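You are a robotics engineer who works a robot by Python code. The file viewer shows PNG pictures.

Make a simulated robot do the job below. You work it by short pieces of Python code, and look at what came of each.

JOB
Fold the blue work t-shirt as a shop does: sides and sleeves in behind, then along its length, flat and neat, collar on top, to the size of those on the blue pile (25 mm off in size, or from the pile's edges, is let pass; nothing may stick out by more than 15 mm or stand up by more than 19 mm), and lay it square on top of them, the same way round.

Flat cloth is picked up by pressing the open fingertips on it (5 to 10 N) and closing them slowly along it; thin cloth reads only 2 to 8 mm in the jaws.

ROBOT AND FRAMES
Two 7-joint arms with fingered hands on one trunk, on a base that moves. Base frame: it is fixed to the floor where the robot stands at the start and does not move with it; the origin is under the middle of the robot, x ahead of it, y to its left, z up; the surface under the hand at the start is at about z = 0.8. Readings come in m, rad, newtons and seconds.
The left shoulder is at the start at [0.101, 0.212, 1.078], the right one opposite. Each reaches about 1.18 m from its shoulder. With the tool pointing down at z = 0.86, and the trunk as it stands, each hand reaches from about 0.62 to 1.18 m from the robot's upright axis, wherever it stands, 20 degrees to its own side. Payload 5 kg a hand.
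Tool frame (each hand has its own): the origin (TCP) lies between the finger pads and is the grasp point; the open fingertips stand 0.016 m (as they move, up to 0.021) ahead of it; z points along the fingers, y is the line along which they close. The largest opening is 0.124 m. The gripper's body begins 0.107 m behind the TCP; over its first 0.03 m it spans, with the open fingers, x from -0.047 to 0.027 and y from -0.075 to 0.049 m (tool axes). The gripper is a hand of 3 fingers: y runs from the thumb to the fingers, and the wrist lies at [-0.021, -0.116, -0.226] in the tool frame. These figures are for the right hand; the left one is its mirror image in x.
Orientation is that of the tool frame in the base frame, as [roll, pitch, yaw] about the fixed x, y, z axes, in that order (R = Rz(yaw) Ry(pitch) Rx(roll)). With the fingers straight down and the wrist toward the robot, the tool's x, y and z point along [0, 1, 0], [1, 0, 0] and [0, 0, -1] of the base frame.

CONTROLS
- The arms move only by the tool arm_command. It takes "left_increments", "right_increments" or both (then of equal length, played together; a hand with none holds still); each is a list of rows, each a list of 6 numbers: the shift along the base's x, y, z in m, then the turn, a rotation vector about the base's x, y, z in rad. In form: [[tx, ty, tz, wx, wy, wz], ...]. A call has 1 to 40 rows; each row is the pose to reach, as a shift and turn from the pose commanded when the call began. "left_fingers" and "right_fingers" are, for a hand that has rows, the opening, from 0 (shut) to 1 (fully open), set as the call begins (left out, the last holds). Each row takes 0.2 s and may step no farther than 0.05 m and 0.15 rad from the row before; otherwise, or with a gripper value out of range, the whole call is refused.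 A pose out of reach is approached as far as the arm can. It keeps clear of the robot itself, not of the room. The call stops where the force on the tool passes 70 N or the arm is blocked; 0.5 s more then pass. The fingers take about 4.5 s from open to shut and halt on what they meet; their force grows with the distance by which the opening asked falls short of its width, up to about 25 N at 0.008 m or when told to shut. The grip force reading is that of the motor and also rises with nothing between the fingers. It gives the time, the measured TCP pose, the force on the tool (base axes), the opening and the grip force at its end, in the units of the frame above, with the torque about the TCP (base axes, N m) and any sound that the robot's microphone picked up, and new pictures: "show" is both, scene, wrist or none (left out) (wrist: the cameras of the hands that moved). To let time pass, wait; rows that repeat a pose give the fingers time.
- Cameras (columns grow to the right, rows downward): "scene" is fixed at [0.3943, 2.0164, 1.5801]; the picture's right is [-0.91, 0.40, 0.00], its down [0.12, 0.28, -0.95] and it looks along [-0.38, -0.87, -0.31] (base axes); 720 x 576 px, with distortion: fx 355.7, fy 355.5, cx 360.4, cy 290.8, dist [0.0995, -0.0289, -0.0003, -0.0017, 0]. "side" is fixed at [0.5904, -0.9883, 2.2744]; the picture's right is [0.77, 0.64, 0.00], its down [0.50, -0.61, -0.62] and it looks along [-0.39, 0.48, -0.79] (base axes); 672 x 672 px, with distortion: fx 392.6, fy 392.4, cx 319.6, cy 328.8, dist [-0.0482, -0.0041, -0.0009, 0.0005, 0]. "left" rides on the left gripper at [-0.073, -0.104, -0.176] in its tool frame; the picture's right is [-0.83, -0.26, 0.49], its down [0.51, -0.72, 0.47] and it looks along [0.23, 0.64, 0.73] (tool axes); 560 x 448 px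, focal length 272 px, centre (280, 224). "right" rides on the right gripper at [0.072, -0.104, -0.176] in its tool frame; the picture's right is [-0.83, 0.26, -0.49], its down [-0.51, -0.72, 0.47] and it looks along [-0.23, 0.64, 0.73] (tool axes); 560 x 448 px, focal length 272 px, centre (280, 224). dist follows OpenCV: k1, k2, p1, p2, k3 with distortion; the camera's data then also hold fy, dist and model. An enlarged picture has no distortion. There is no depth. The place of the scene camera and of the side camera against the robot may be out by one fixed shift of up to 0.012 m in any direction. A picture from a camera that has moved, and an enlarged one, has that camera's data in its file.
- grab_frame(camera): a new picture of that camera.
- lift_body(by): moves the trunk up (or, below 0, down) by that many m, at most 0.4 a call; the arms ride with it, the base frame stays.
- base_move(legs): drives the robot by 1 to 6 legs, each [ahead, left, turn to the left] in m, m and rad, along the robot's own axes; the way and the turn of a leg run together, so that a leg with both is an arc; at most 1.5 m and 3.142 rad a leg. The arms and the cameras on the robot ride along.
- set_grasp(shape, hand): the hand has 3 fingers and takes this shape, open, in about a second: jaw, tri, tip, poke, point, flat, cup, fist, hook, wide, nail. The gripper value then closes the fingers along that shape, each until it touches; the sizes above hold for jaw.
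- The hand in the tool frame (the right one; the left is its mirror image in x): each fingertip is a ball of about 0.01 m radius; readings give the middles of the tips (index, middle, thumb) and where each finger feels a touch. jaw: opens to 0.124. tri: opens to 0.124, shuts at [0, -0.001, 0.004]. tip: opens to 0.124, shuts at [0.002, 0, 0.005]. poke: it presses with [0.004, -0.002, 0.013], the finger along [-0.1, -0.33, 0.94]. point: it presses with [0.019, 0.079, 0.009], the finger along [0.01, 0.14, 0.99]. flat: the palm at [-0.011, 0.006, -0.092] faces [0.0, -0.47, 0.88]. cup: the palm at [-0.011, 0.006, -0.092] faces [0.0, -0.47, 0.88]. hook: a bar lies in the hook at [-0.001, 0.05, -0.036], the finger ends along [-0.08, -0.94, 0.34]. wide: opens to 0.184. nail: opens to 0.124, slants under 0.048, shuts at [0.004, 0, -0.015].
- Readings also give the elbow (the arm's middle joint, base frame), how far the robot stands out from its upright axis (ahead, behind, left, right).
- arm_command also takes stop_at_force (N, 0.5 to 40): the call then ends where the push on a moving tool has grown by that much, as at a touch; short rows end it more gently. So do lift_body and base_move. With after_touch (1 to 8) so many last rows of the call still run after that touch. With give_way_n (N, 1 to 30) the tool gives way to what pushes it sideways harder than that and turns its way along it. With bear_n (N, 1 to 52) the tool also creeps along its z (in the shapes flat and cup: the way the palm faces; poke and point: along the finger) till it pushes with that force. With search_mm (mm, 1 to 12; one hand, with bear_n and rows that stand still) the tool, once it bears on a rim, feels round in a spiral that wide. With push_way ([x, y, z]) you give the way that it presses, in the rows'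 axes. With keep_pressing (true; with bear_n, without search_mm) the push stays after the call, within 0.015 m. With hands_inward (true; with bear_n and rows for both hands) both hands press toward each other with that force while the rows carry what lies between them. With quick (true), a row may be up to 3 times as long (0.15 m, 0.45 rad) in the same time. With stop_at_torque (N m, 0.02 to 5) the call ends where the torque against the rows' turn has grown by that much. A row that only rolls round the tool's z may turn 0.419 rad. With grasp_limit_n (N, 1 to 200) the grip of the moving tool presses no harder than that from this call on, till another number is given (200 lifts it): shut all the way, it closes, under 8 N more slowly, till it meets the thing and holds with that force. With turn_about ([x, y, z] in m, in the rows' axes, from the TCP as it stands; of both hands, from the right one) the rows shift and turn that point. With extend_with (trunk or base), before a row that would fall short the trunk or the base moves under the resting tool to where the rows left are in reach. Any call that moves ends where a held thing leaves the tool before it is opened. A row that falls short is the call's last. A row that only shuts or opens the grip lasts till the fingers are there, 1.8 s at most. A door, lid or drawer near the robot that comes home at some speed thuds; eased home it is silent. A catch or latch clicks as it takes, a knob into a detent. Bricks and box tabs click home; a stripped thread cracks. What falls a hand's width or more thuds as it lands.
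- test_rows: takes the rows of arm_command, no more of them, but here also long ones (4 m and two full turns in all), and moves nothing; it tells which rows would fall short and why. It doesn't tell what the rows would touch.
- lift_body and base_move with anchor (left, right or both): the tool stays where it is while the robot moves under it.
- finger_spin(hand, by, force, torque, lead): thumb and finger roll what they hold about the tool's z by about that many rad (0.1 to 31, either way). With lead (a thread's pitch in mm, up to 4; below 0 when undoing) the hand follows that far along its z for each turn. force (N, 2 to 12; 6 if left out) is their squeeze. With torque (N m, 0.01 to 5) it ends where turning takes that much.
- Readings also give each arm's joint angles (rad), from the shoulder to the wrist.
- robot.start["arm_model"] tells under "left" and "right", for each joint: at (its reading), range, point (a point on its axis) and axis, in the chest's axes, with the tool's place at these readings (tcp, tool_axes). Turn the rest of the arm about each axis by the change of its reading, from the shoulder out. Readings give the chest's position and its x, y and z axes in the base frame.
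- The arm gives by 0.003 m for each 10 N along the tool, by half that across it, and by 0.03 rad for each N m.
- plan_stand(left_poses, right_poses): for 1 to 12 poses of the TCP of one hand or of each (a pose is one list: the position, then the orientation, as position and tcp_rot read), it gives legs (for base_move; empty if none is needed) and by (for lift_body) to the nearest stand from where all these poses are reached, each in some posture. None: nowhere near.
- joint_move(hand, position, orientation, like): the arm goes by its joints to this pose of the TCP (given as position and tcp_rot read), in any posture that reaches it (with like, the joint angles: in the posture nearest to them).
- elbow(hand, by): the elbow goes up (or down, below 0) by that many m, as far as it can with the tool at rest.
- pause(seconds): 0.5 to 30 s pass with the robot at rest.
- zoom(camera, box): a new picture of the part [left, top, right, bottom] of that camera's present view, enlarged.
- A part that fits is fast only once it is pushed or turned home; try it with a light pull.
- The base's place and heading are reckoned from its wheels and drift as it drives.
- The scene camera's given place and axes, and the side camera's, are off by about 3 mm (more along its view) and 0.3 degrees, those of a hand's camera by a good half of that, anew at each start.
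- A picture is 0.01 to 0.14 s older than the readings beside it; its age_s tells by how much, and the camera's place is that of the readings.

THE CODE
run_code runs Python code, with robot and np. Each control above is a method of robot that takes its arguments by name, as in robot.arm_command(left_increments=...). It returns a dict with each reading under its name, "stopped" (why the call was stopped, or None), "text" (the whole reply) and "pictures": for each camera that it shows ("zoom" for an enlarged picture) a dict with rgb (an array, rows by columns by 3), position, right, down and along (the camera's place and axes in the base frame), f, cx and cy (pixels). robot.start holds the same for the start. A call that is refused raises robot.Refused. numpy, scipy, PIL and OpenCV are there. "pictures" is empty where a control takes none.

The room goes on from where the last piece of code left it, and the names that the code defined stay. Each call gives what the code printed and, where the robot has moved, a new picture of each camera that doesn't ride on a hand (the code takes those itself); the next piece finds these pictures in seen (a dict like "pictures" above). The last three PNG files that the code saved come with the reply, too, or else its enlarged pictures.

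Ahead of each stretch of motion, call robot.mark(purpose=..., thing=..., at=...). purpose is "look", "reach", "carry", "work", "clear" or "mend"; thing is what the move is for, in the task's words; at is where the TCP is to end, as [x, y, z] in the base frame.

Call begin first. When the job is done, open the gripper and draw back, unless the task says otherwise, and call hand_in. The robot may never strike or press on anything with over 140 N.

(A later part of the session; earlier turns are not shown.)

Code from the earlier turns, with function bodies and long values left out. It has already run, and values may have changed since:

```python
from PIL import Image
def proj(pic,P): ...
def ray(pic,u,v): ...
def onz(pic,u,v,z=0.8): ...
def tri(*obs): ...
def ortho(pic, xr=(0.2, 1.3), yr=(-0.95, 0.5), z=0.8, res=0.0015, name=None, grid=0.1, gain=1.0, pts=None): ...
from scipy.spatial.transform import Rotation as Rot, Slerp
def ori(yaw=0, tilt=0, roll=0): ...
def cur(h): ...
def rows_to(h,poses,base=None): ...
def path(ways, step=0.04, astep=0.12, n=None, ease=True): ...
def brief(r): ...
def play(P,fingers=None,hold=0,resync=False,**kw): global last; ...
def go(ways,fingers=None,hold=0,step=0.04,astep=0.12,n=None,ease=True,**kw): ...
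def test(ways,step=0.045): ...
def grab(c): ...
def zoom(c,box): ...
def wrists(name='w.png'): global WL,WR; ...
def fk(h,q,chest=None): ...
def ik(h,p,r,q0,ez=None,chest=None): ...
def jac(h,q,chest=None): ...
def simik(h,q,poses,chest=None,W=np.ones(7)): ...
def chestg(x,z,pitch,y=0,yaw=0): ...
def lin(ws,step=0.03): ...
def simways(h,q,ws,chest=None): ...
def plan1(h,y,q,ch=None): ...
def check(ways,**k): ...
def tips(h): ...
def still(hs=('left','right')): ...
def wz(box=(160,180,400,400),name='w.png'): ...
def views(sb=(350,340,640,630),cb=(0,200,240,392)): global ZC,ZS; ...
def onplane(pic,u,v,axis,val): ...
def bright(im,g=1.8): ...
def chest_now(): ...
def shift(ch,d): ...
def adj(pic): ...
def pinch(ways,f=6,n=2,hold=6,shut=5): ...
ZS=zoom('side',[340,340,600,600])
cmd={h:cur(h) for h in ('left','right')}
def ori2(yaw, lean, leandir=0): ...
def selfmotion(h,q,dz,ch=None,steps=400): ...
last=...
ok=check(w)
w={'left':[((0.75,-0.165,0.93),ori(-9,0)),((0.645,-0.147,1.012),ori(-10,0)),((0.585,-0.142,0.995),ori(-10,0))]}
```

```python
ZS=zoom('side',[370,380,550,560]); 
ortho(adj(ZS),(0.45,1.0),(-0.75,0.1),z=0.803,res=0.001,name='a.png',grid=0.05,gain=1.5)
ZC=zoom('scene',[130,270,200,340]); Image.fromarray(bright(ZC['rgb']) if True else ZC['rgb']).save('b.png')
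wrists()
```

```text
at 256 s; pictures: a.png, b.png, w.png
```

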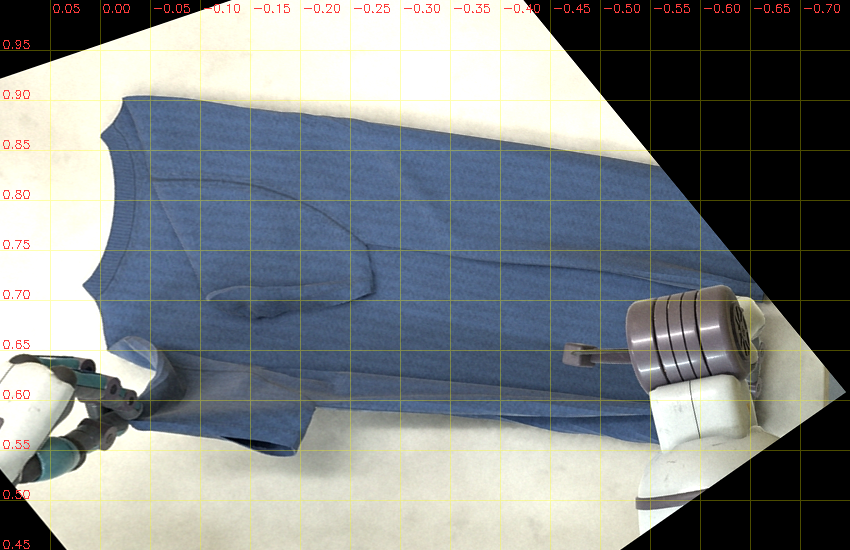

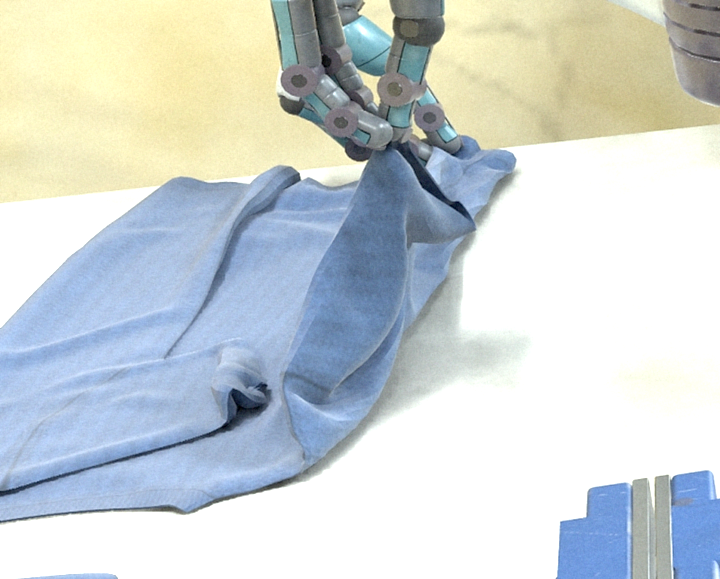

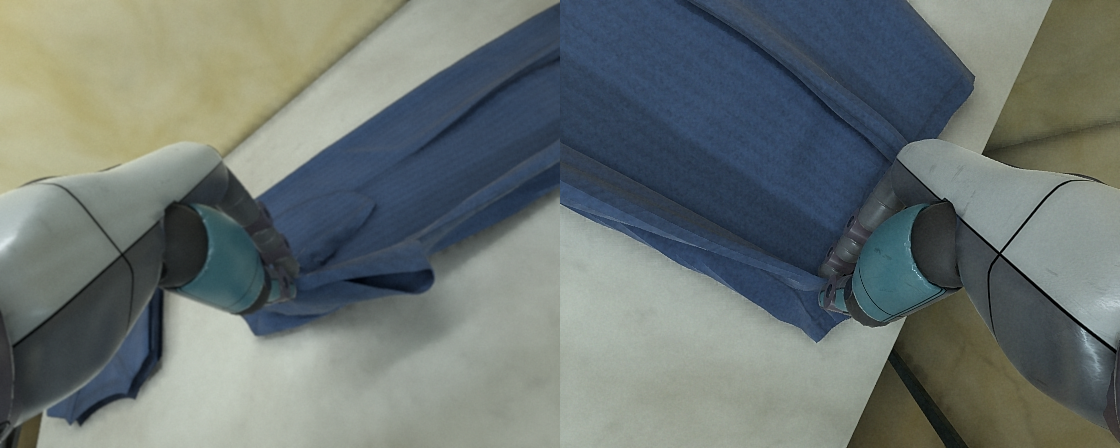

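```python
robot.mark(purpose='work',thing='blue work t-shirt (near sleeve)',at=[0.79,-0.165,0.84])
R=cmd['left'][1]
w={'left':[((0.635,-0.146,0.975),R),((0.712,-0.153,0.905),R),((0.79,-0.165,0.84),R)]}
print(check(w,step=0.025))
r=go(w,step=0.025,hold=1)
views((350,350,630,630),(110,270,210,350))
ortho(adj(ZS),(0.45,1.0),(-0.75,0.1),z=0.803,res=0.001,name='a.png',grid=0.05,gain=1.5)
wrists()
```

```text
left elbow end [0.39 0.21 1.11] minz 1.11 y 0.21 0.32 q [ 1.81  0.38 -1.48  1.31  0.84 -1.06  0.91] err 0.0
True
t 259.3 stopped None
left [0.7894, -0.1647, 0.8371] [-3.14, -0.005, 1.401] F [0.3, -0.1, 0.1] gap 0.0 grip 15.2
right [0.598, -0.6372, 0.8293] [-2.449, -0.003, 1.437] F [0.0, 0.2, -0.4] gap 0.0 grip 14.9
at 260 s; pictures: scene, side, b.png, a.png, w.png
```

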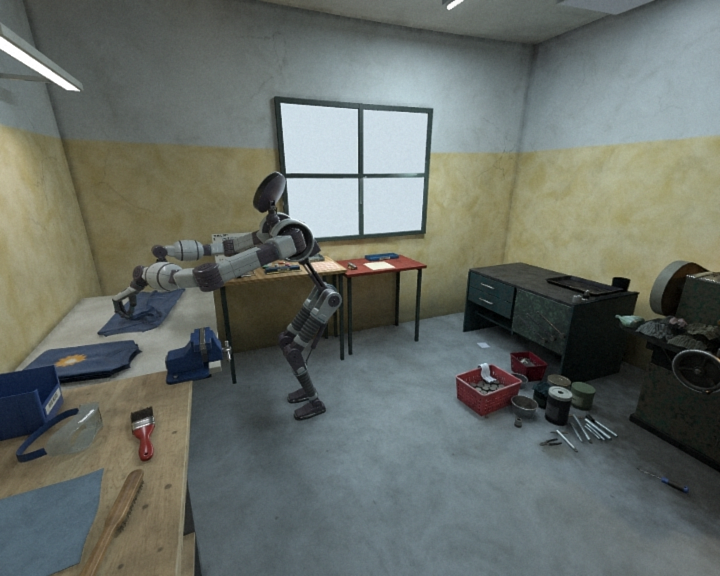

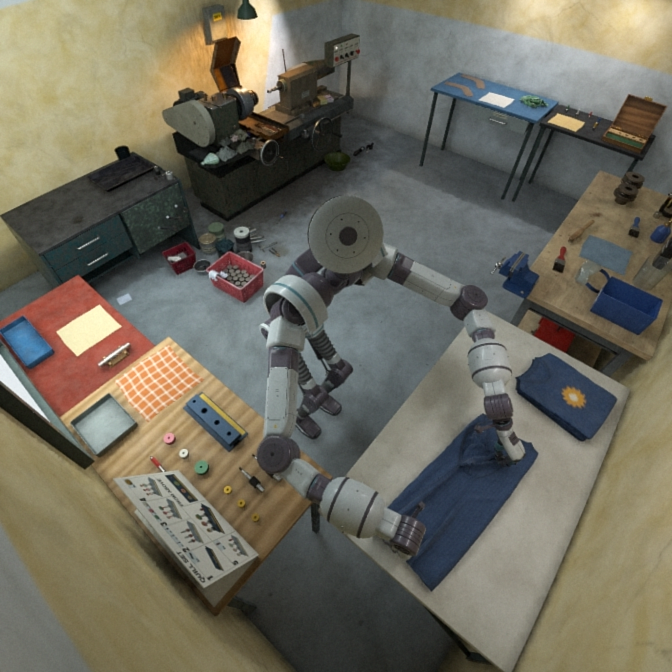

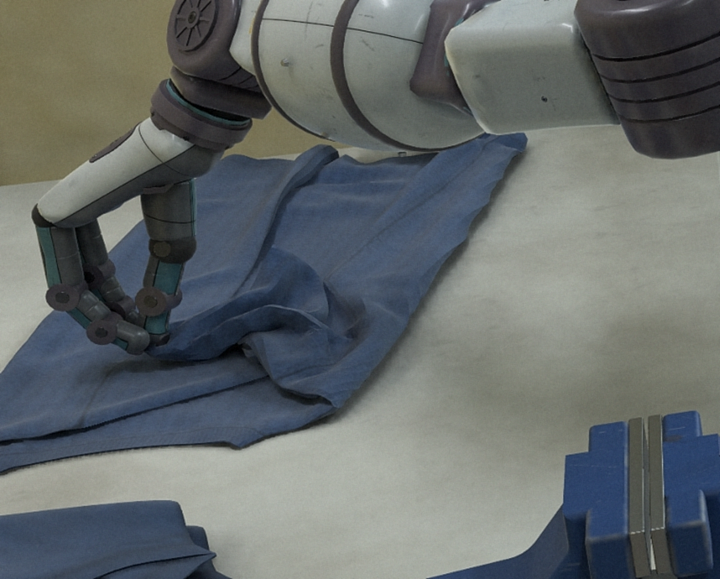

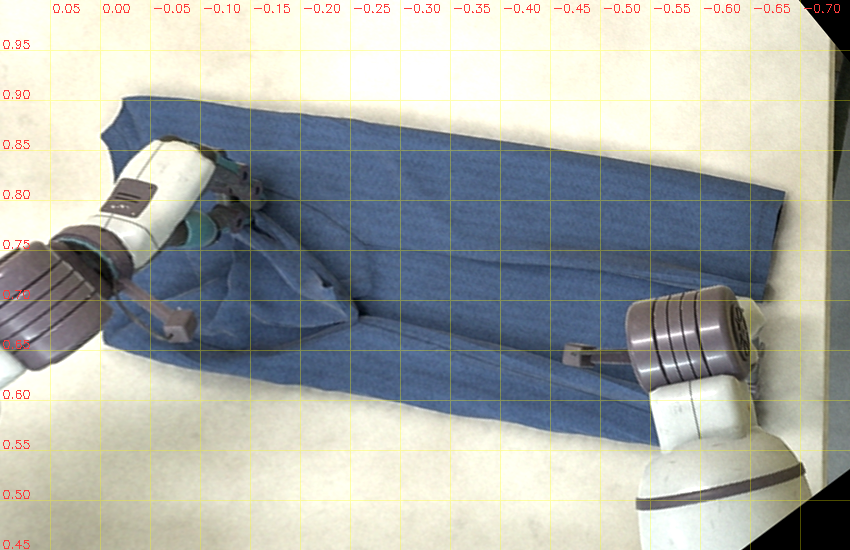

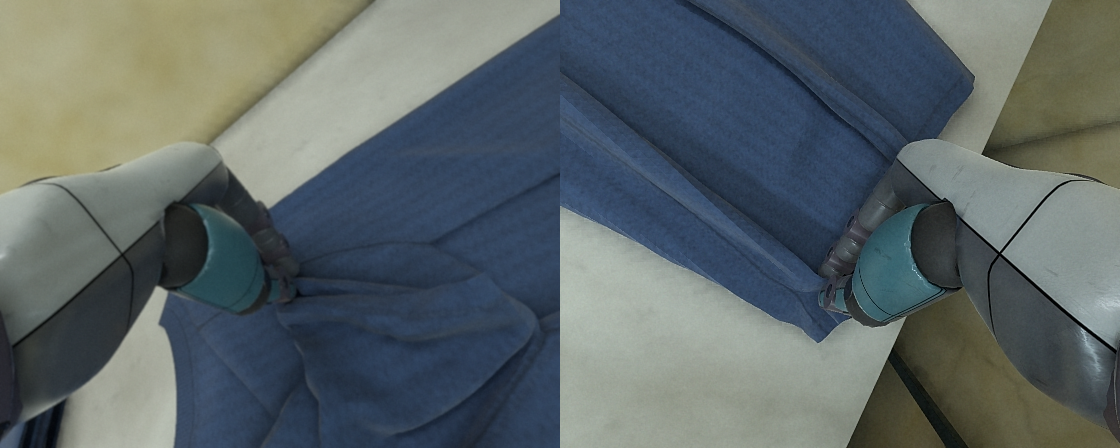

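```python
ZS=zoom('side',[445,405,545,505]); Image.fromarray(bright(ZS['rgb'],1.5)).save('a.png')
ZC=zoom('scene',[110,290,175,345]); Image.fromarray(bright(ZC['rgb'],1.4)).save('b.png')
ZL=zoom('left',[140,180,560,448]); Image.fromarray(bright(ZL['rgb'],1.5)).save('c.png')
```

```text
at 260 s; pictures: a.png, b.png, c.png
```

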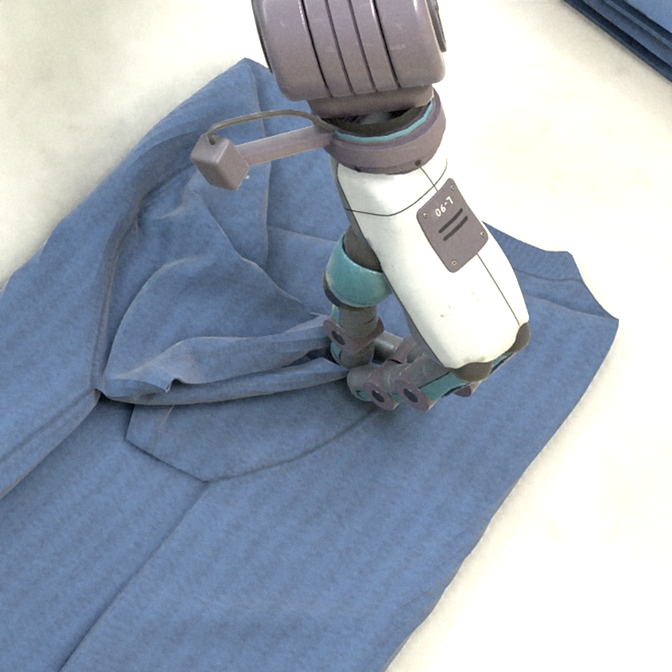

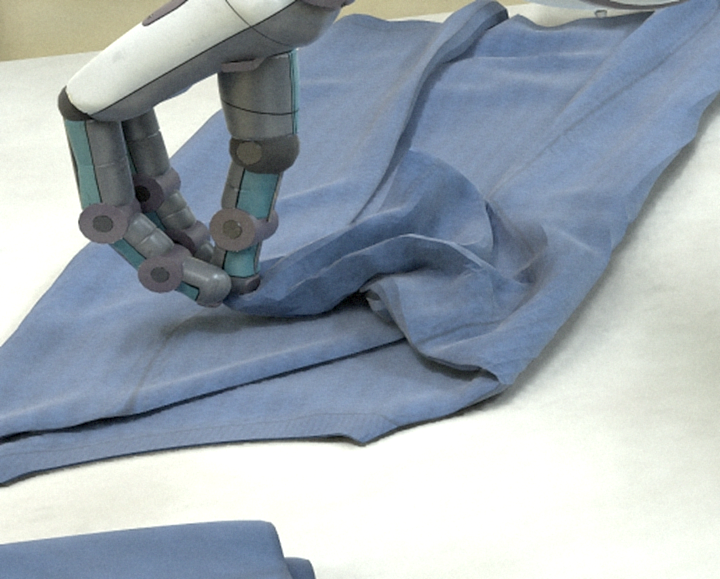

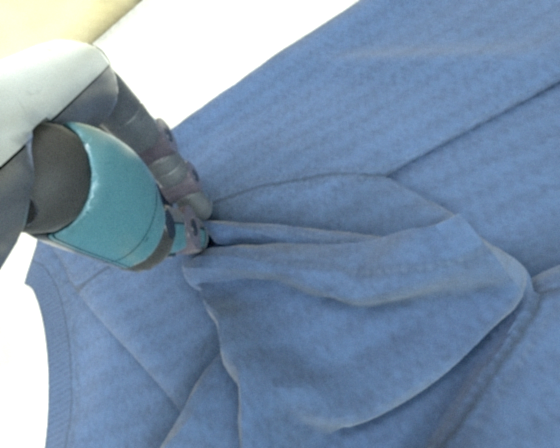

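```python
robot.mark(purpose='clear',thing='blue work t-shirt',at=[0.81,-0.17,0.92])
pL,RL=cmd['left']; pR,RR=cmd['right']
u=np.array([0.989,-0.146,0]); v=np.array([-0.146,-0.989,0]); ez=np.array([0,0,1.])
r=go({'left':[(pL+0.02*u+ez*-0.003,RL)],'right':[(pR+0.004*u+ez*0.012,RR)]},fingers=0.26,n=7,hold=1)
pL,RL=cmd['left']; pR,RR=cmd['right']
w={'left':[(pL+0.03*u+ez*0.015,RL),(pL+0.035*u+ez*0.10,RL)],'right':[(pR+0.055*u+ez*0.012,RR),(pR+0.07*u+ez*0.10,ori(-8,-25))]}
if check(w,step=0.025): r=go(w,step=0.025)
views((350,350,630,630),(110,270,210,350))
ortho(adj(ZS),(0.45,1.0),(-0.75,0.1),z=0.803,res=0.001,name='a.png',grid=0.05,gain=1.5)
wrists()
```

```text
t 261.5 stopped None
left [0.8095, -0.1675, 0.8343] [-3.14, -0.007, 1.401] F [0.0, 0.1, 0.0] gap 0.0299 grip 0.0
right [0.6023, -0.6385, 0.8409] [-2.449, -0.003, 1.437] F [-0.8, 0.2, 0.0] gap 0.0338 grip 0.1
left elbow end [0.41 0.17 1.15] minz 1.1 y 0.17 0.19 q [ 1.92  0.3  -1.42  1.14  0.97 -1.1   0.75] err 0.0
right elbow end [ 0.23 -0.72  1.1 ] minz 1.06 y -0.72 -0.68 q [ 1.59  0.91 -0.8   1.28  1.11 -1.63  0.33] err 0.0
t 263.7 stopped None
left [0.8439, -0.1723, 0.9345] [-3.14, -0.007, 1.401] F [0.3, 0.1, -0.2] gap 0.0299 grip 0.1
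right [0.6711, -0.6487, 0.9415] [-2.707, 0.002, 1.429] F [0.0, 0.2, 0.2] gap 0.0335 grip 0.0
at 264 s; pictures: scene, side, b.png, a.png, w.png
```

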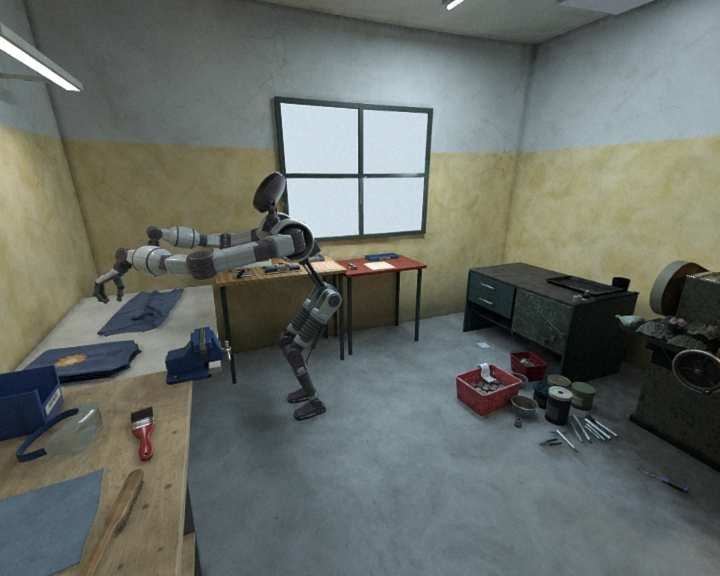

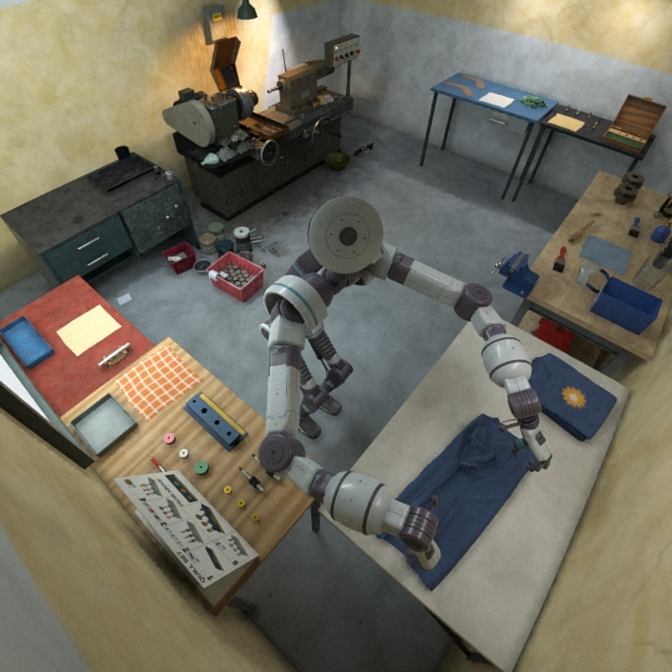

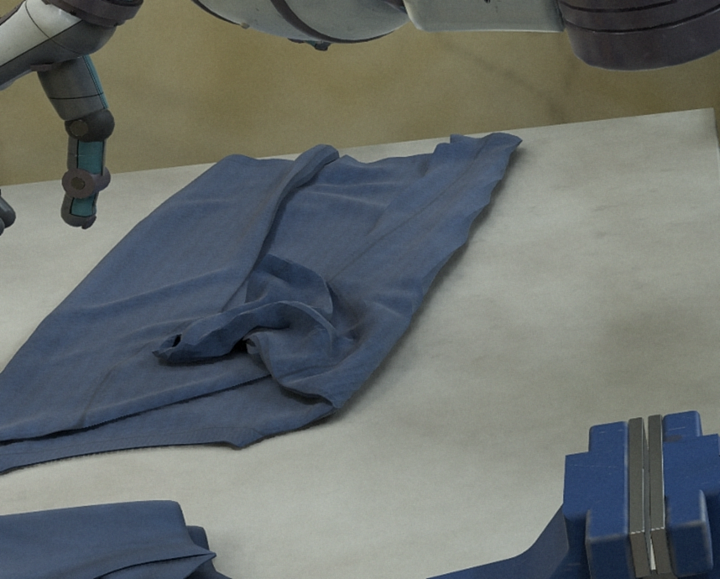

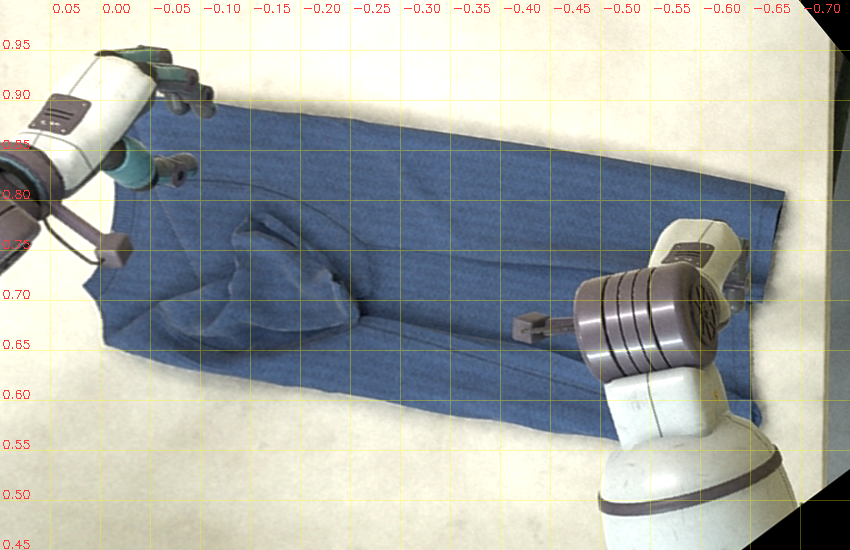

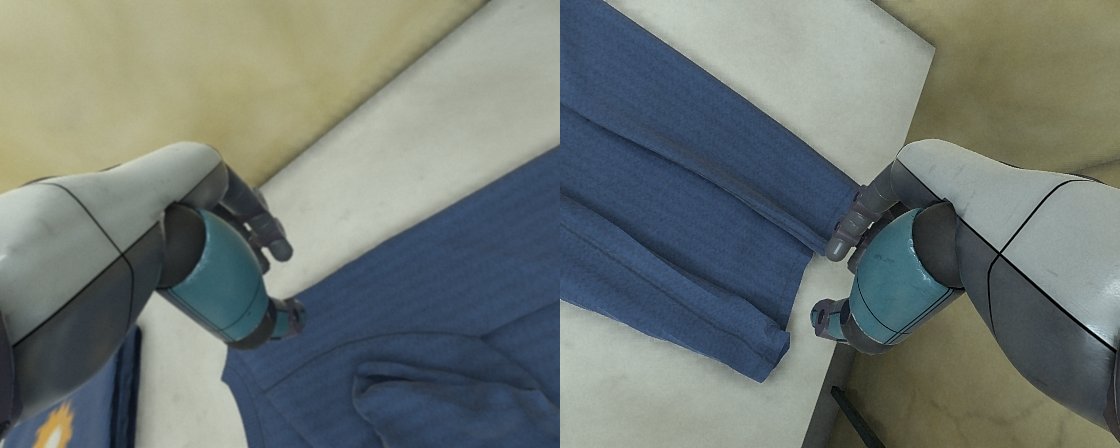

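```python
ZS=zoom('side',[450,405,530,485]); Image.fromarray(bright(ZS['rgb'],1.7)).save('a.png')
ZC=zoom('scene',[118,295,168,335]); Image.fromarray(bright(ZC['rgb'],1.5)).save('b.png')
ZL=zoom('left',[320,300,560,448]); ZR=zoom('right',[0,150,300,400])
a=bright(ZL['rgb'],1.6); b=bright(ZR['rgb'],1.4); print(a.shape,b.shape)
H=max(a.shape[0],b.shape[0]); im=np.zeros((H,a.shape[1]+b.shape[1],3),np.uint8); im[:a.shape[0],:a.shape[1]]=a; im[:b.shape[0],a.shape[1]:]=b
Image.fromarray(im).save('c.png')
```

```text
(448, 560, 3) (448, 560, 3)
at 264 s; pictures: a.png, b.png, c.png
```

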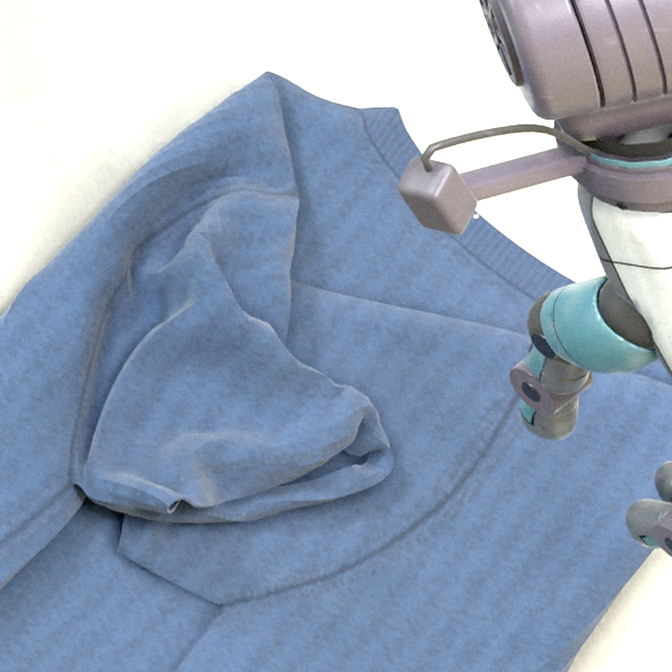

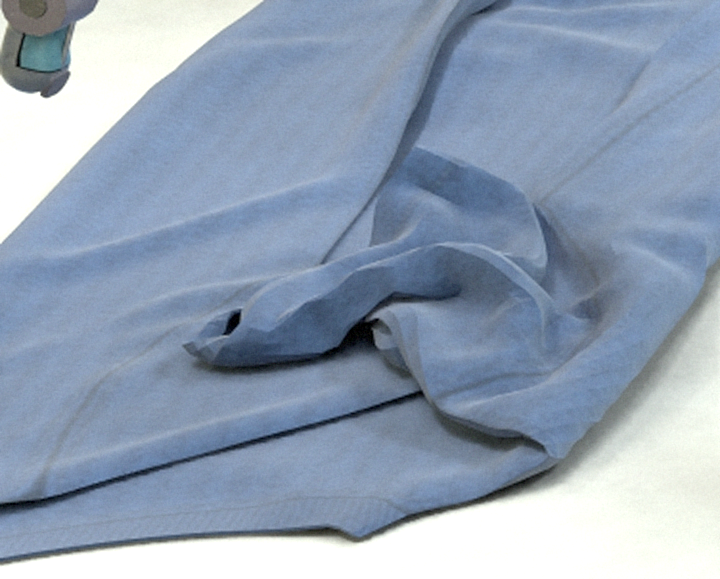

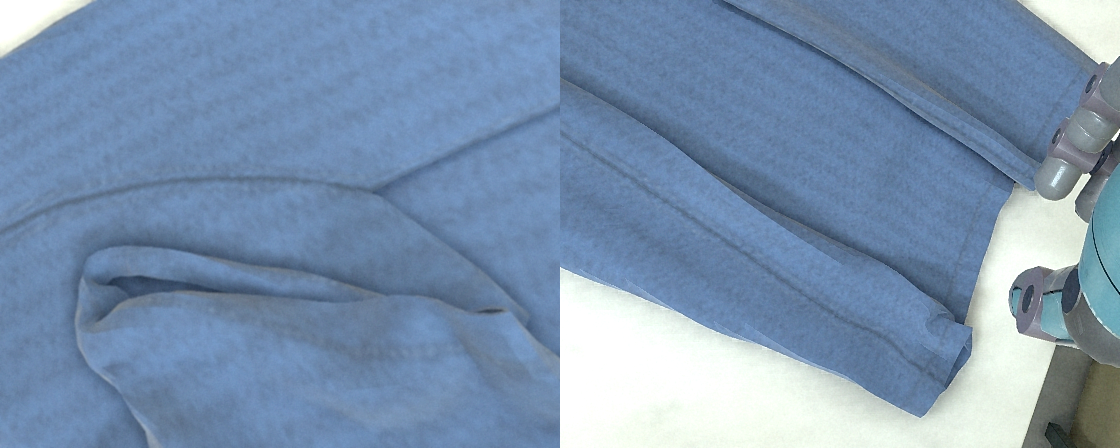

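```python
S,C=adj(ZS),adj(ZC)
print('cuff corner',tri((S,178,506),(C,415,148),(ZL,492,312)), tri((S,178,506),(ZL,492,312)))
print('tip mouth',tri((S,355,450),(C,232,322),(ZL,115,282)), tri((S,355,450),(ZL,115,282)))
print('kink',tri((S,272,325),(ZL,130,410)))
print('far armpit',tri((S,222,603),(ZL,377,192)))
print('shoulder',tri((S,268,72),(C,555,458)))
print('collar tip',tri((S,398,108),(C,360,538)))
print('seam top',tri((S,297,195),(C,440,410)))
for n,p in dict(armpit=(78,485),seam_mid=(110,300),seam_up=(170,225),fold_mid=(70,235),fold_low=(0,315),ridge1=(205,235),ridge2=(130,350),ridge3=(88,470)).items(): print(n,onz(S,*p,0.81).round(3),onz(S,*p,0.84).round(3))
print(last['chest'] if 'chest' in last else [k for k in last])
print(last['left_joint angles'],last['right_joint angles'])
```

```text
cuff corner (array([ 0.7144, -0.2633,  0.8534]), array([0.0018, 0.002 , 0.001 ])) (array([ 0.7153, -0.2638,  0.8568]), array([0.0003, 0.0003]))
tip mouth (array([ 0.7719, -0.1719,  0.8226]), array([0.0021, 0.0018, 0.0035])) (array([ 0.7715, -0.1751,  0.8316]), array([0.0023, 0.0023]))
kink (array([ 0.7255, -0.1601,  0.8559]), array([0.0137, 0.0137]))
far armpit (array([ 0.7541, -0.2704,  0.8149]), array([0.0001, 0.0001]))
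shoulder (array([ 0.6547, -0.0097,  0.81  ]), array([0.0022, 0.0022]))
collar tip (array([0.7147, 0.0191, 0.8016]), array([0.0019, 0.0019]))
seam top (array([ 0.6947, -0.0649,  0.8143]), array([0.0016, 0.0016]))
armpit [ 0.679 -0.261  0.81 ] [ 0.678 -0.275  0.84 ]
seam_mid [ 0.65 -0.17  0.81] [ 0.649 -0.186  0.84 ]
seam_up [ 0.655 -0.116  0.81 ] [ 0.654 -0.134  0.84 ]
fold_mid [ 0.62  -0.152  0.81 ] [ 0.619 -0.169  0.84 ]
fold_low [ 0.613 -0.21   0.81 ] [ 0.612 -0.226  0.84 ]
ridge1 [ 0.671 -0.11   0.81 ] [ 0.669 -0.128  0.84 ]
ridge2 [ 0.669 -0.186  0.81 ] [ 0.667 -0.203  0.84 ]
ridge3 [ 0.68  -0.251  0.81 ] [ 0.678 -0.266  0.84 ]
['stopped', 'text', 'clock', 'left_position', 'left_tcp_rot', 'left_contact_force', 'left_torque', 'left_finger_gap', 'left_grip_force', 'left_shape', 'left_fingertips', 'left_joint angles', 'left_elbow', 'right_position', 'right_tcp_rot', 'right_contact_force', 'right_torque', 'right_finger_gap', 'right_grip_force', 'right_shape', 'right_fingertips', 'right_joint angles', 'right_elbow', "left joints allow a turn about the tool's z of", "right joints allow a turn about the tool's z of", 'trunk travel left (down, up)', 'robot x, y, heading', 'stands out', 'chest position', 'chest axes', 'stops so far', 'pictures']
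[1.923, 0.295, -1.433, 1.136, 0.967, -1.108, 0.764] [1.587, 0.915, -0.801, 1.283, 1.105, -1.63, 0.326]
at 264 s; pictures: none, as the robot has not moved
```

```python
print(last['left_fingertips'])
robot.mark(purpose='mend',thing='blue work t-shirt (near sleeve)',at=[0.773,-0.172,0.829])
R=ori(-25,0)
w={'left':[((0.785,-0.174,0.875),R),((0.773,-0.172,0.829),R)]}
print(check(w,step=0.025))
r=go(w,fingers=0.36,step=0.025)
print(r['left_fingertips'])
r=play(still(['left']),fingers=0.0,hold=4,grasp_limit_n=8)
robot.mark(purpose='work',thing='blue work t-shirt (near sleeve)',at=[0.812,-0.135,0.836])
r=go({'left':[((0.79,-0.155,0.842),R),((0.812,-0.135,0.836),ori(-15,0))]},step=0.012,hold=1)
ZS=zoom('side',[450,405,550,505]); Image.fromarray(bright(ZS['rgb'],1.7)).save('a.png')
ZC=zoom('scene',[108,290,168,338]); Image.fromarray(bright(ZC['rgb'],1.5)).save('b.png')
ZL=zoom('left',[140,180,560,448]); Image.fromarray(bright(ZL['rgb'],1.5)).save('c.png')
```

```text
[[-0.009, 0.0265, 0.0049], [0.016, 0.0254, 0.0059], [-0.0002, -0.0268, 0.0042]]
left elbow end [0.38 0.23 1.1 ] minz 1.1 y 0.18 0.23 q [ 1.79  0.41 -1.47  1.33  0.97 -0.94  0.61] err 0.0
True
t 265.7 stopped None
left [0.7727, -0.1716, 0.8261] [-3.138, -0.005, 1.139] F [0.3, 0.0, 0.5] gap 0.041 grip 0.1
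right [0.6711, -0.6486, 0.9416] [-2.705, 0.0, 1.429] F [-0.5, 0.0, 0.0] gap 0.0335 grip 0.0
[[-0.0088, 0.0319, 0.0043], [0.0161, 0.0318, 0.0048], [-0.0001, -0.0328, 0.0041]]
t 268.7 stopped None
left [0.7727, -0.1717, 0.8261] [-3.138, -0.007, 1.138] F [0.3, 0.1, 0.7] gap 0.0 grip 8.1
right [0.6713, -0.6486, 0.9412] [-2.705, 0.0, 1.429] F [-0.5, -0.2, 0.0] gap 0.0335 grip 0.0
t 271.1 stopped None
left [0.8118, -0.1343, 0.8329] [-3.136, -0.007, 1.316] F [-0.1, -0.3, 0.2] gap 0.0 grip 8.2
right [0.6713, -0.6486, 0.9413] [-2.705, 0.001, 1.43] F [-0.4, -0.1, 0.0] gap 0.0335 grip 0.1
at 271 s; pictures: scene, side, a.png, b.png, c.png
```

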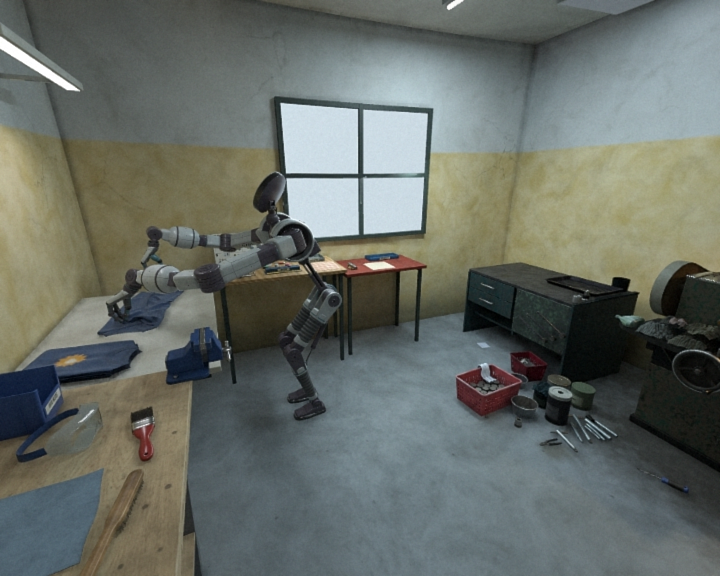

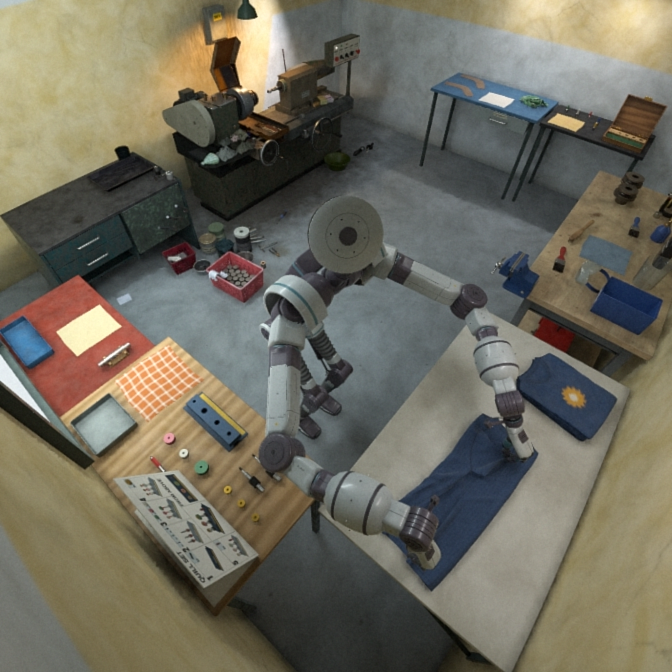

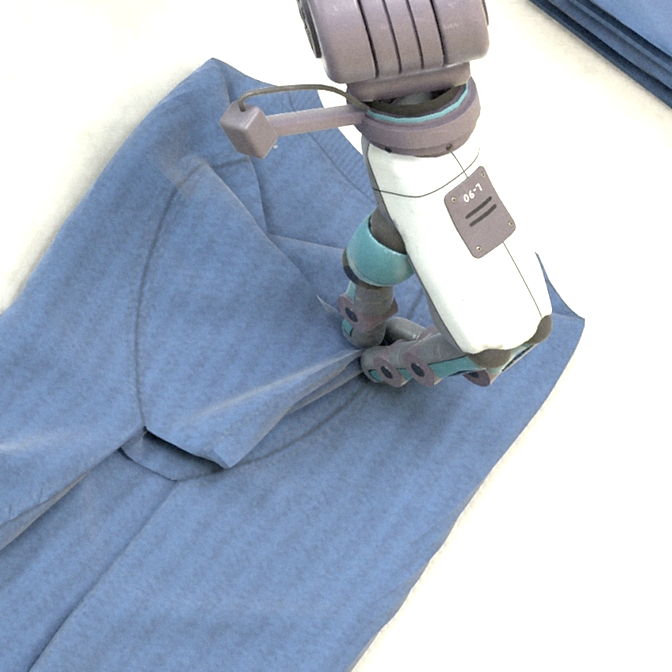

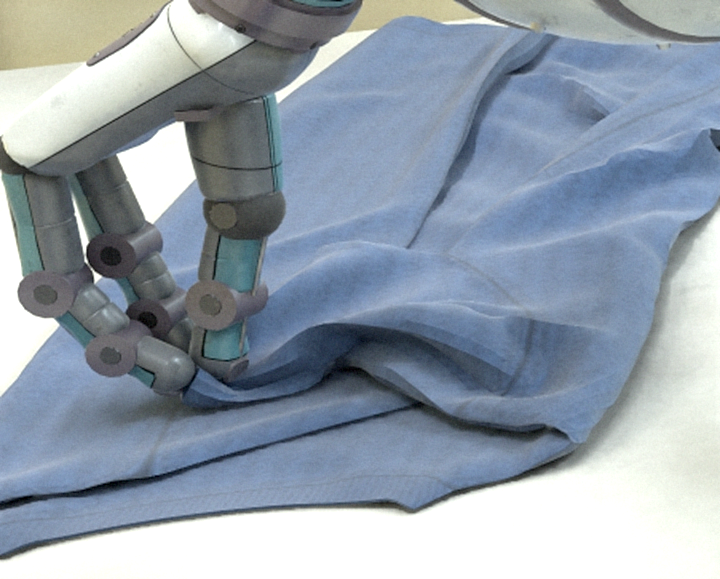

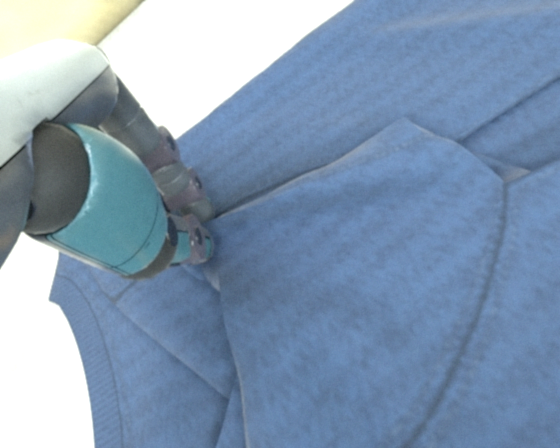

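```python
print(cur('left')[0],cur('right')[0],last['clock'])
views((350,350,630,630),(110,270,210,350))
ortho(adj(ZS),(0.45,1.0),(-0.75,0.1),z=0.803,res=0.001,name='a.png',grid=0.05,gain=1.7)
Image.fromarray(bright(ZC['rgb'],1.4)).save('b.png')
wrists()
```

```text
[ 0.8118 -0.1343  0.8329] [ 0.6713 -0.6486  0.9413] 271.1
at 271 s; pictures: a.png, b.png, w.png
```

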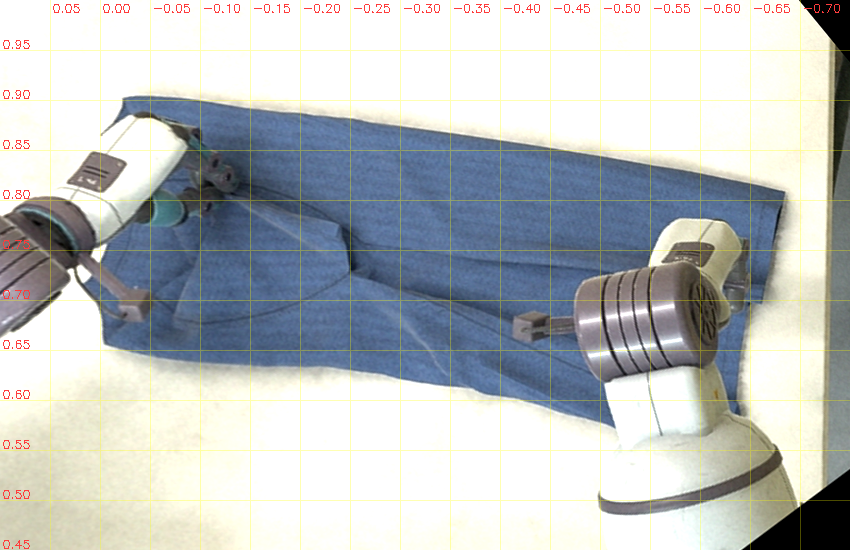

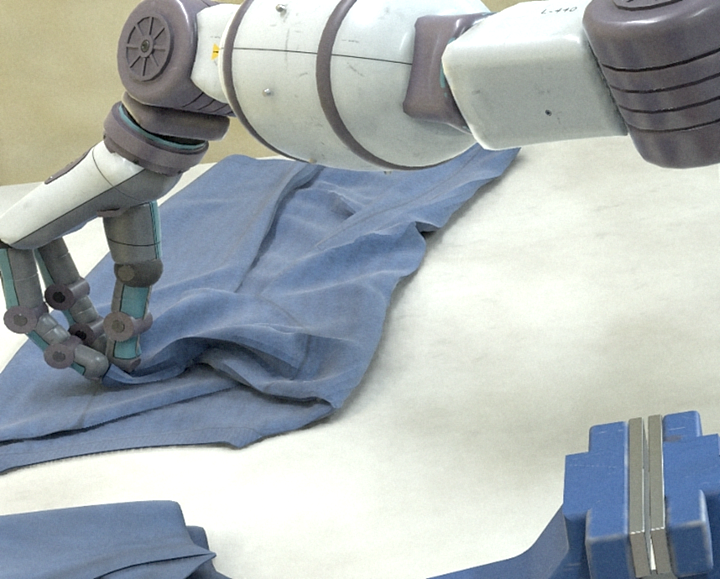

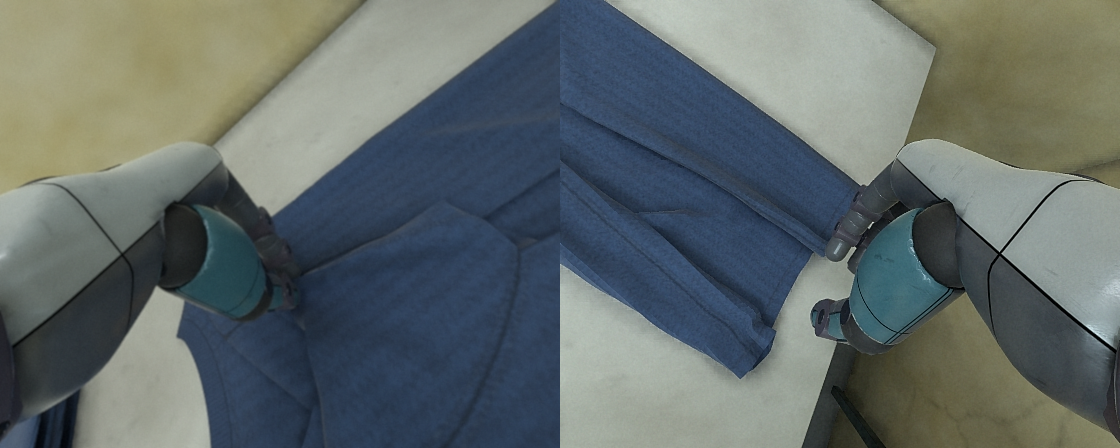

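```python
ZR=zoom('right',[110,260,250,390]); Image.fromarray(bright(ZR['rgb'],1.7)).save('a.png')
ZC=zoom('scene',[140,278,195,322]); Image.fromarray(bright(ZC['rgb'],1.5)).save('b.png')
im=ortho(WR,(0.5,0.9),(-0.72,-0.25),z=0.808,res=0.0006,name='c.png',grid=0.05,gain=2.0)
```

```text
at 271 s; pictures: a.png, b.png, c.png
```

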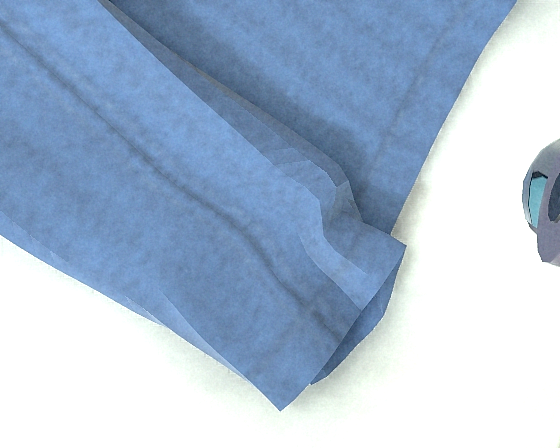

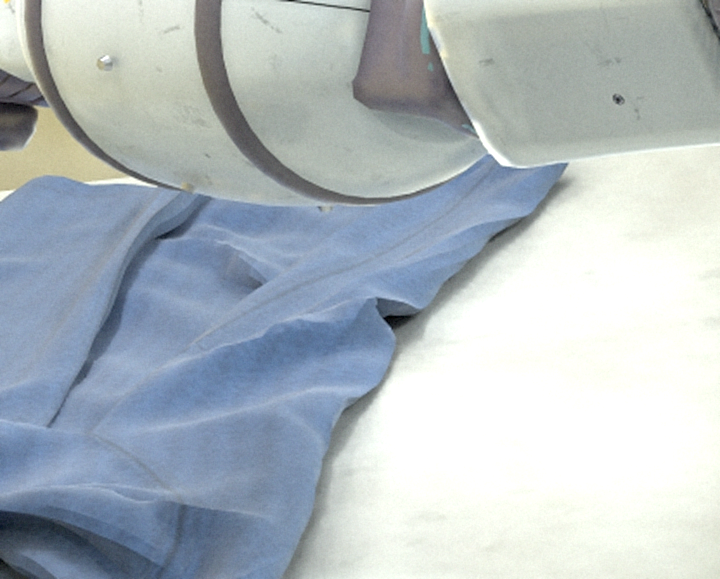

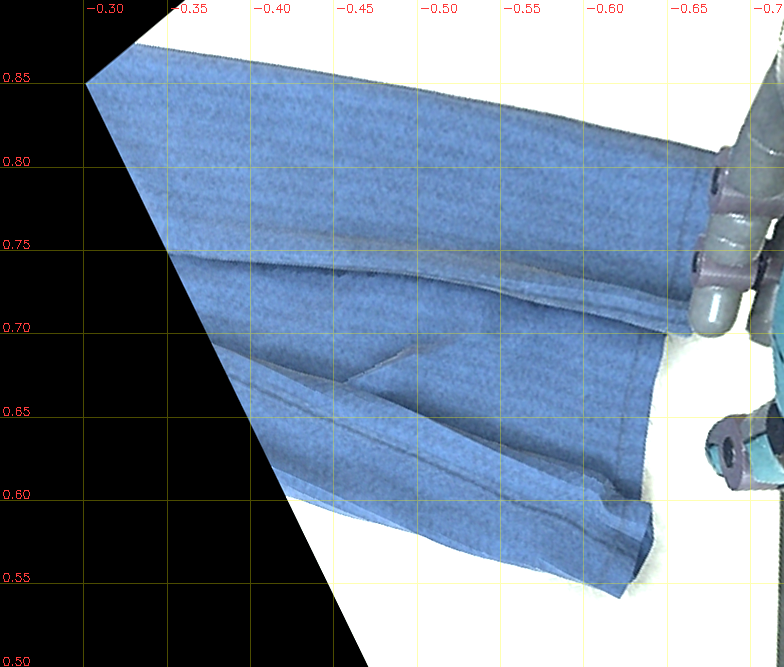

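```python
qL=np.array(last['left_joint angles']); qR=np.array(last['right_joint angles'])
P=lambda *a: np.array(a,float)
def sim2(h,q,start,ws,chest=None,verbose=True):
    prev=start; worst=0
    for p,r in ws:
        n=max(3,int(max(np.linalg.norm(P(*p)-prev[0])/0.03,(r*prev[1].inv()).magnitude()/0.1))+1)
        sl=Slerp([0,1],Rot.concatenate([prev[1],r]))
        seg=[(prev[0]+(P(*p)-prev[0])*t,sl(t)) for t in np.linspace(0,1,n+1)[1:]]
        o=simik(h,q,seg,chest); q=o[-1][0]; pts=fk(h,q,chest)[2]
        if verbose: print('  ',h[0],np.round(p,2),'q',q.round(2),'el',o[-1][1].round(2),'minz',round(min(x[1][2] for x in o),2),'wr',pts[5].round(2),'err',round(max(x[2] for x in o),3))
        prev=(P(*p),r)
    return q
print('A: right anchors near hem pointing +y, then far point')
q=sim2('right',qR,cmd['right'],[((0.58,-0.61,0.87),ori(40,-10)),((0.58,-0.61,0.82),ori(40,-10)),((0.76,-0.67,0.88),ori(82,0)),((0.76,-0.67,0.817),ori(82,0)),((0.78,-0.55,1.02),ori(82,-10)),((0.81,-0.33,1.1),ori(82,-20)),((0.85,-0.05,0.84),ori(82,-35))])
print('left near')
q=sim2('left',qL,cmd['left'],[((0.7,-0.3,0.93),ori(-50,0)),((0.58,-0.63,0.88),ori(-98,0)),((0.58,-0.63,0.817),ori(-98,0)),((0.6,-0.52,1.02),ori(-98,10)),((0.63,-0.3,1.1),ori(-98,20)),((0.67,-0.03,0.84),ori(-98,35))])
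print('B: right near pointing +y')
q=sim2('right',qR,cmd['right'],[((0.58,-0.63,0.88),ori(82,0)),((0.58,-0.63,0.817),ori(82,0)),((0.6,-0.52,1.02),ori(82,-10)),((0.63,-0.3,1.1),ori(82,-20)),((0.67,-0.03,0.84),ori(82,-35))])
q=sim2('left',qL,cmd['left'],[((0.7,-0.3,0.93),ori(-50,0)),((0.76,-0.67,0.88),ori(-98,0)),((0.76,-0.67,0.817),ori(-98,0))])
```

```text
A: right anchors near hem pointing +y, then far point
   r [ 0.58 -0.61  0.87] q [ 1.24  1.15 -0.7   1.64  1.44 -1.24 -0.4 ] el [ 0.11 -0.78  1.08] minz 1.08 wr [ 0.54 -0.67  1.11] err 0.0
   r [ 0.58 -0.61  0.82] q [ 1.19  1.13 -0.72  1.6   1.42 -1.17 -0.42] el [ 0.11 -0.78  1.06] minz 1.06 wr [ 0.54 -0.67  1.06] err 0.0
   r [ 0.76 -0.67  0.88] q [ 2.27  0.09 -0.9   0.03  1.43 -1.61 -2.43] el [ 0.41 -0.37  1.34] minz 1.05 wr [ 0.84 -0.43  1.41] err 0.468
   r [ 0.76 -0.67  0.82] q [-0.71  1.68  0.95  2.3   2.58 -0.52 -1.49] el [ 0.02 -0.83  1.23] minz 1.17 wr [ 0.34 -0.53  1.13] err 0.55
   r [ 0.78 -0.55  1.02] q [-1.15  2.57  1.02  0.03  2.86 -2.01 -2.12] el [ 0.36 -0.59  1.17] minz 1.17 wr [ 0.72 -0.85  1.15] err 0.191
   r [ 0.81 -0.33  1.1 ] q [-1.15  2.57  1.22  0.03  2.86 -2.01 -3.  ] el [ 0.36 -0.59  1.17] minz 1.17 wr [ 0.72 -0.85  1.15] err 0.356
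   r [ 0.85 -0.05  0.84] q [-1.15  2.57  1.21  0.03  2.82 -2.01 -3.  ] el [ 0.36 -0.59  1.17] minz 1.17 wr [ 0.72 -0.85  1.15] err 0.641
left near
   l [ 0.7  -0.3   0.93] q [ 1.88  0.31 -1.42  1.41  1.22 -1.    0.26] el [0.41 0.18 1.14] minz 1.1 wr [ 0.64 -0.2   1.16] err 0.0
   l [ 0.58 -0.63  0.88] q [ 1.82 -0.4  -1.35  0.62  1.63 -1.08 -0.81] el [ 0.36 -0.15  1.12] minz 1.11 wr [ 0.63 -0.51  1.1 ] err 0.017
   l [ 0.58 -0.63  0.82] q [ 1.75 -0.4  -1.38  0.52  1.63 -1.03 -0.9 ] el [ 0.35 -0.15  1.09] minz 1.09 wr [ 0.64 -0.48  1.03] err 0.051
   l [ 0.6  -0.52  1.02] q [ 1.88 -0.07 -1.23  1.09  1.72 -1.11 -0.68] el [ 0.41 -0.    1.14] minz 1.1 wr [ 0.64 -0.37  1.22] err 0.0
   l [ 0.63 -0.3   1.1 ] q [ 1.82  0.33 -1.04  1.38  1.91 -1.21 -0.78] el [0.4  0.19 1.12] minz 1.12 wr [ 0.68 -0.12  1.27] err 0.0
   l [ 0.67 -0.03  0.84] q [ 1.41  0.56 -0.84  1.07  2.19 -1.41 -1.52] el [0.29 0.3  0.98] minz 0.98 wr [0.72 0.19 0.96] err 0.0
B: right near pointing +y
   r [ 0.58 -0.63  0.88] q [ 1.28  1.04 -0.62  1.36  1.78 -1.54 -1.29] el [ 0.14 -0.76  1.06] minz 1.06 wr [ 0.58 -0.75  1.11] err 0.0
   r [ 0.58 -0.63  0.82] q [ 1.22  1.01 -0.63  1.31  1.76 -1.48 -1.36] el [ 0.14 -0.75  1.04] minz 1.04 wr [ 0.58 -0.75  1.04] err 0.0
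   r [ 0.6  -0.52  1.02] q [ 1.56  0.93 -0.7   1.54  1.63 -1.72 -0.92] el [ 0.22 -0.73  1.09] minz 1.04 wr [ 0.61 -0.6   1.26] err 0.0
   r [ 0.63 -0.3   1.1 ] q [ 1.82  0.56 -0.88  1.52  1.47 -1.85 -0.55] el [ 0.35 -0.59  1.14] minz 1.1 wr [ 0.65 -0.33  1.35] err 0.0
   r [ 0.67 -0.03  0.84] q [ 1.73  0.01 -1.23  1.    1.12 -1.62 -0.52] el [ 0.4  -0.33  1.07] minz 1.07 wr [0.7  0.   1.09] err 0.0
   l [ 0.7  -0.3   0.93] q [ 1.88  0.31 -1.42  1.41  1.22 -1.    0.26] el [0.41 0.18 1.14] minz 1.1 wr [ 0.64 -0.2   1.16] err 0.0
   l [ 0.76 -0.67  0.88] q [-1.    2.57  1.19  1.66 -1.36  0.67  2.86] el [0.37 0.3  1.24] minz 0.77 wr [ 0.6  -0.05  1.09] err 1.652
   l [ 0.76 -0.67  0.82] q [-0.74  2.53  0.81  2.51 -1.54  0.32  3.  ] el [0.34 0.32 1.33] minz 1.19 wr [ 0.26 -0.04  1.09] err 0.794
at 271 s; pictures: none, as the robot has not moved
```

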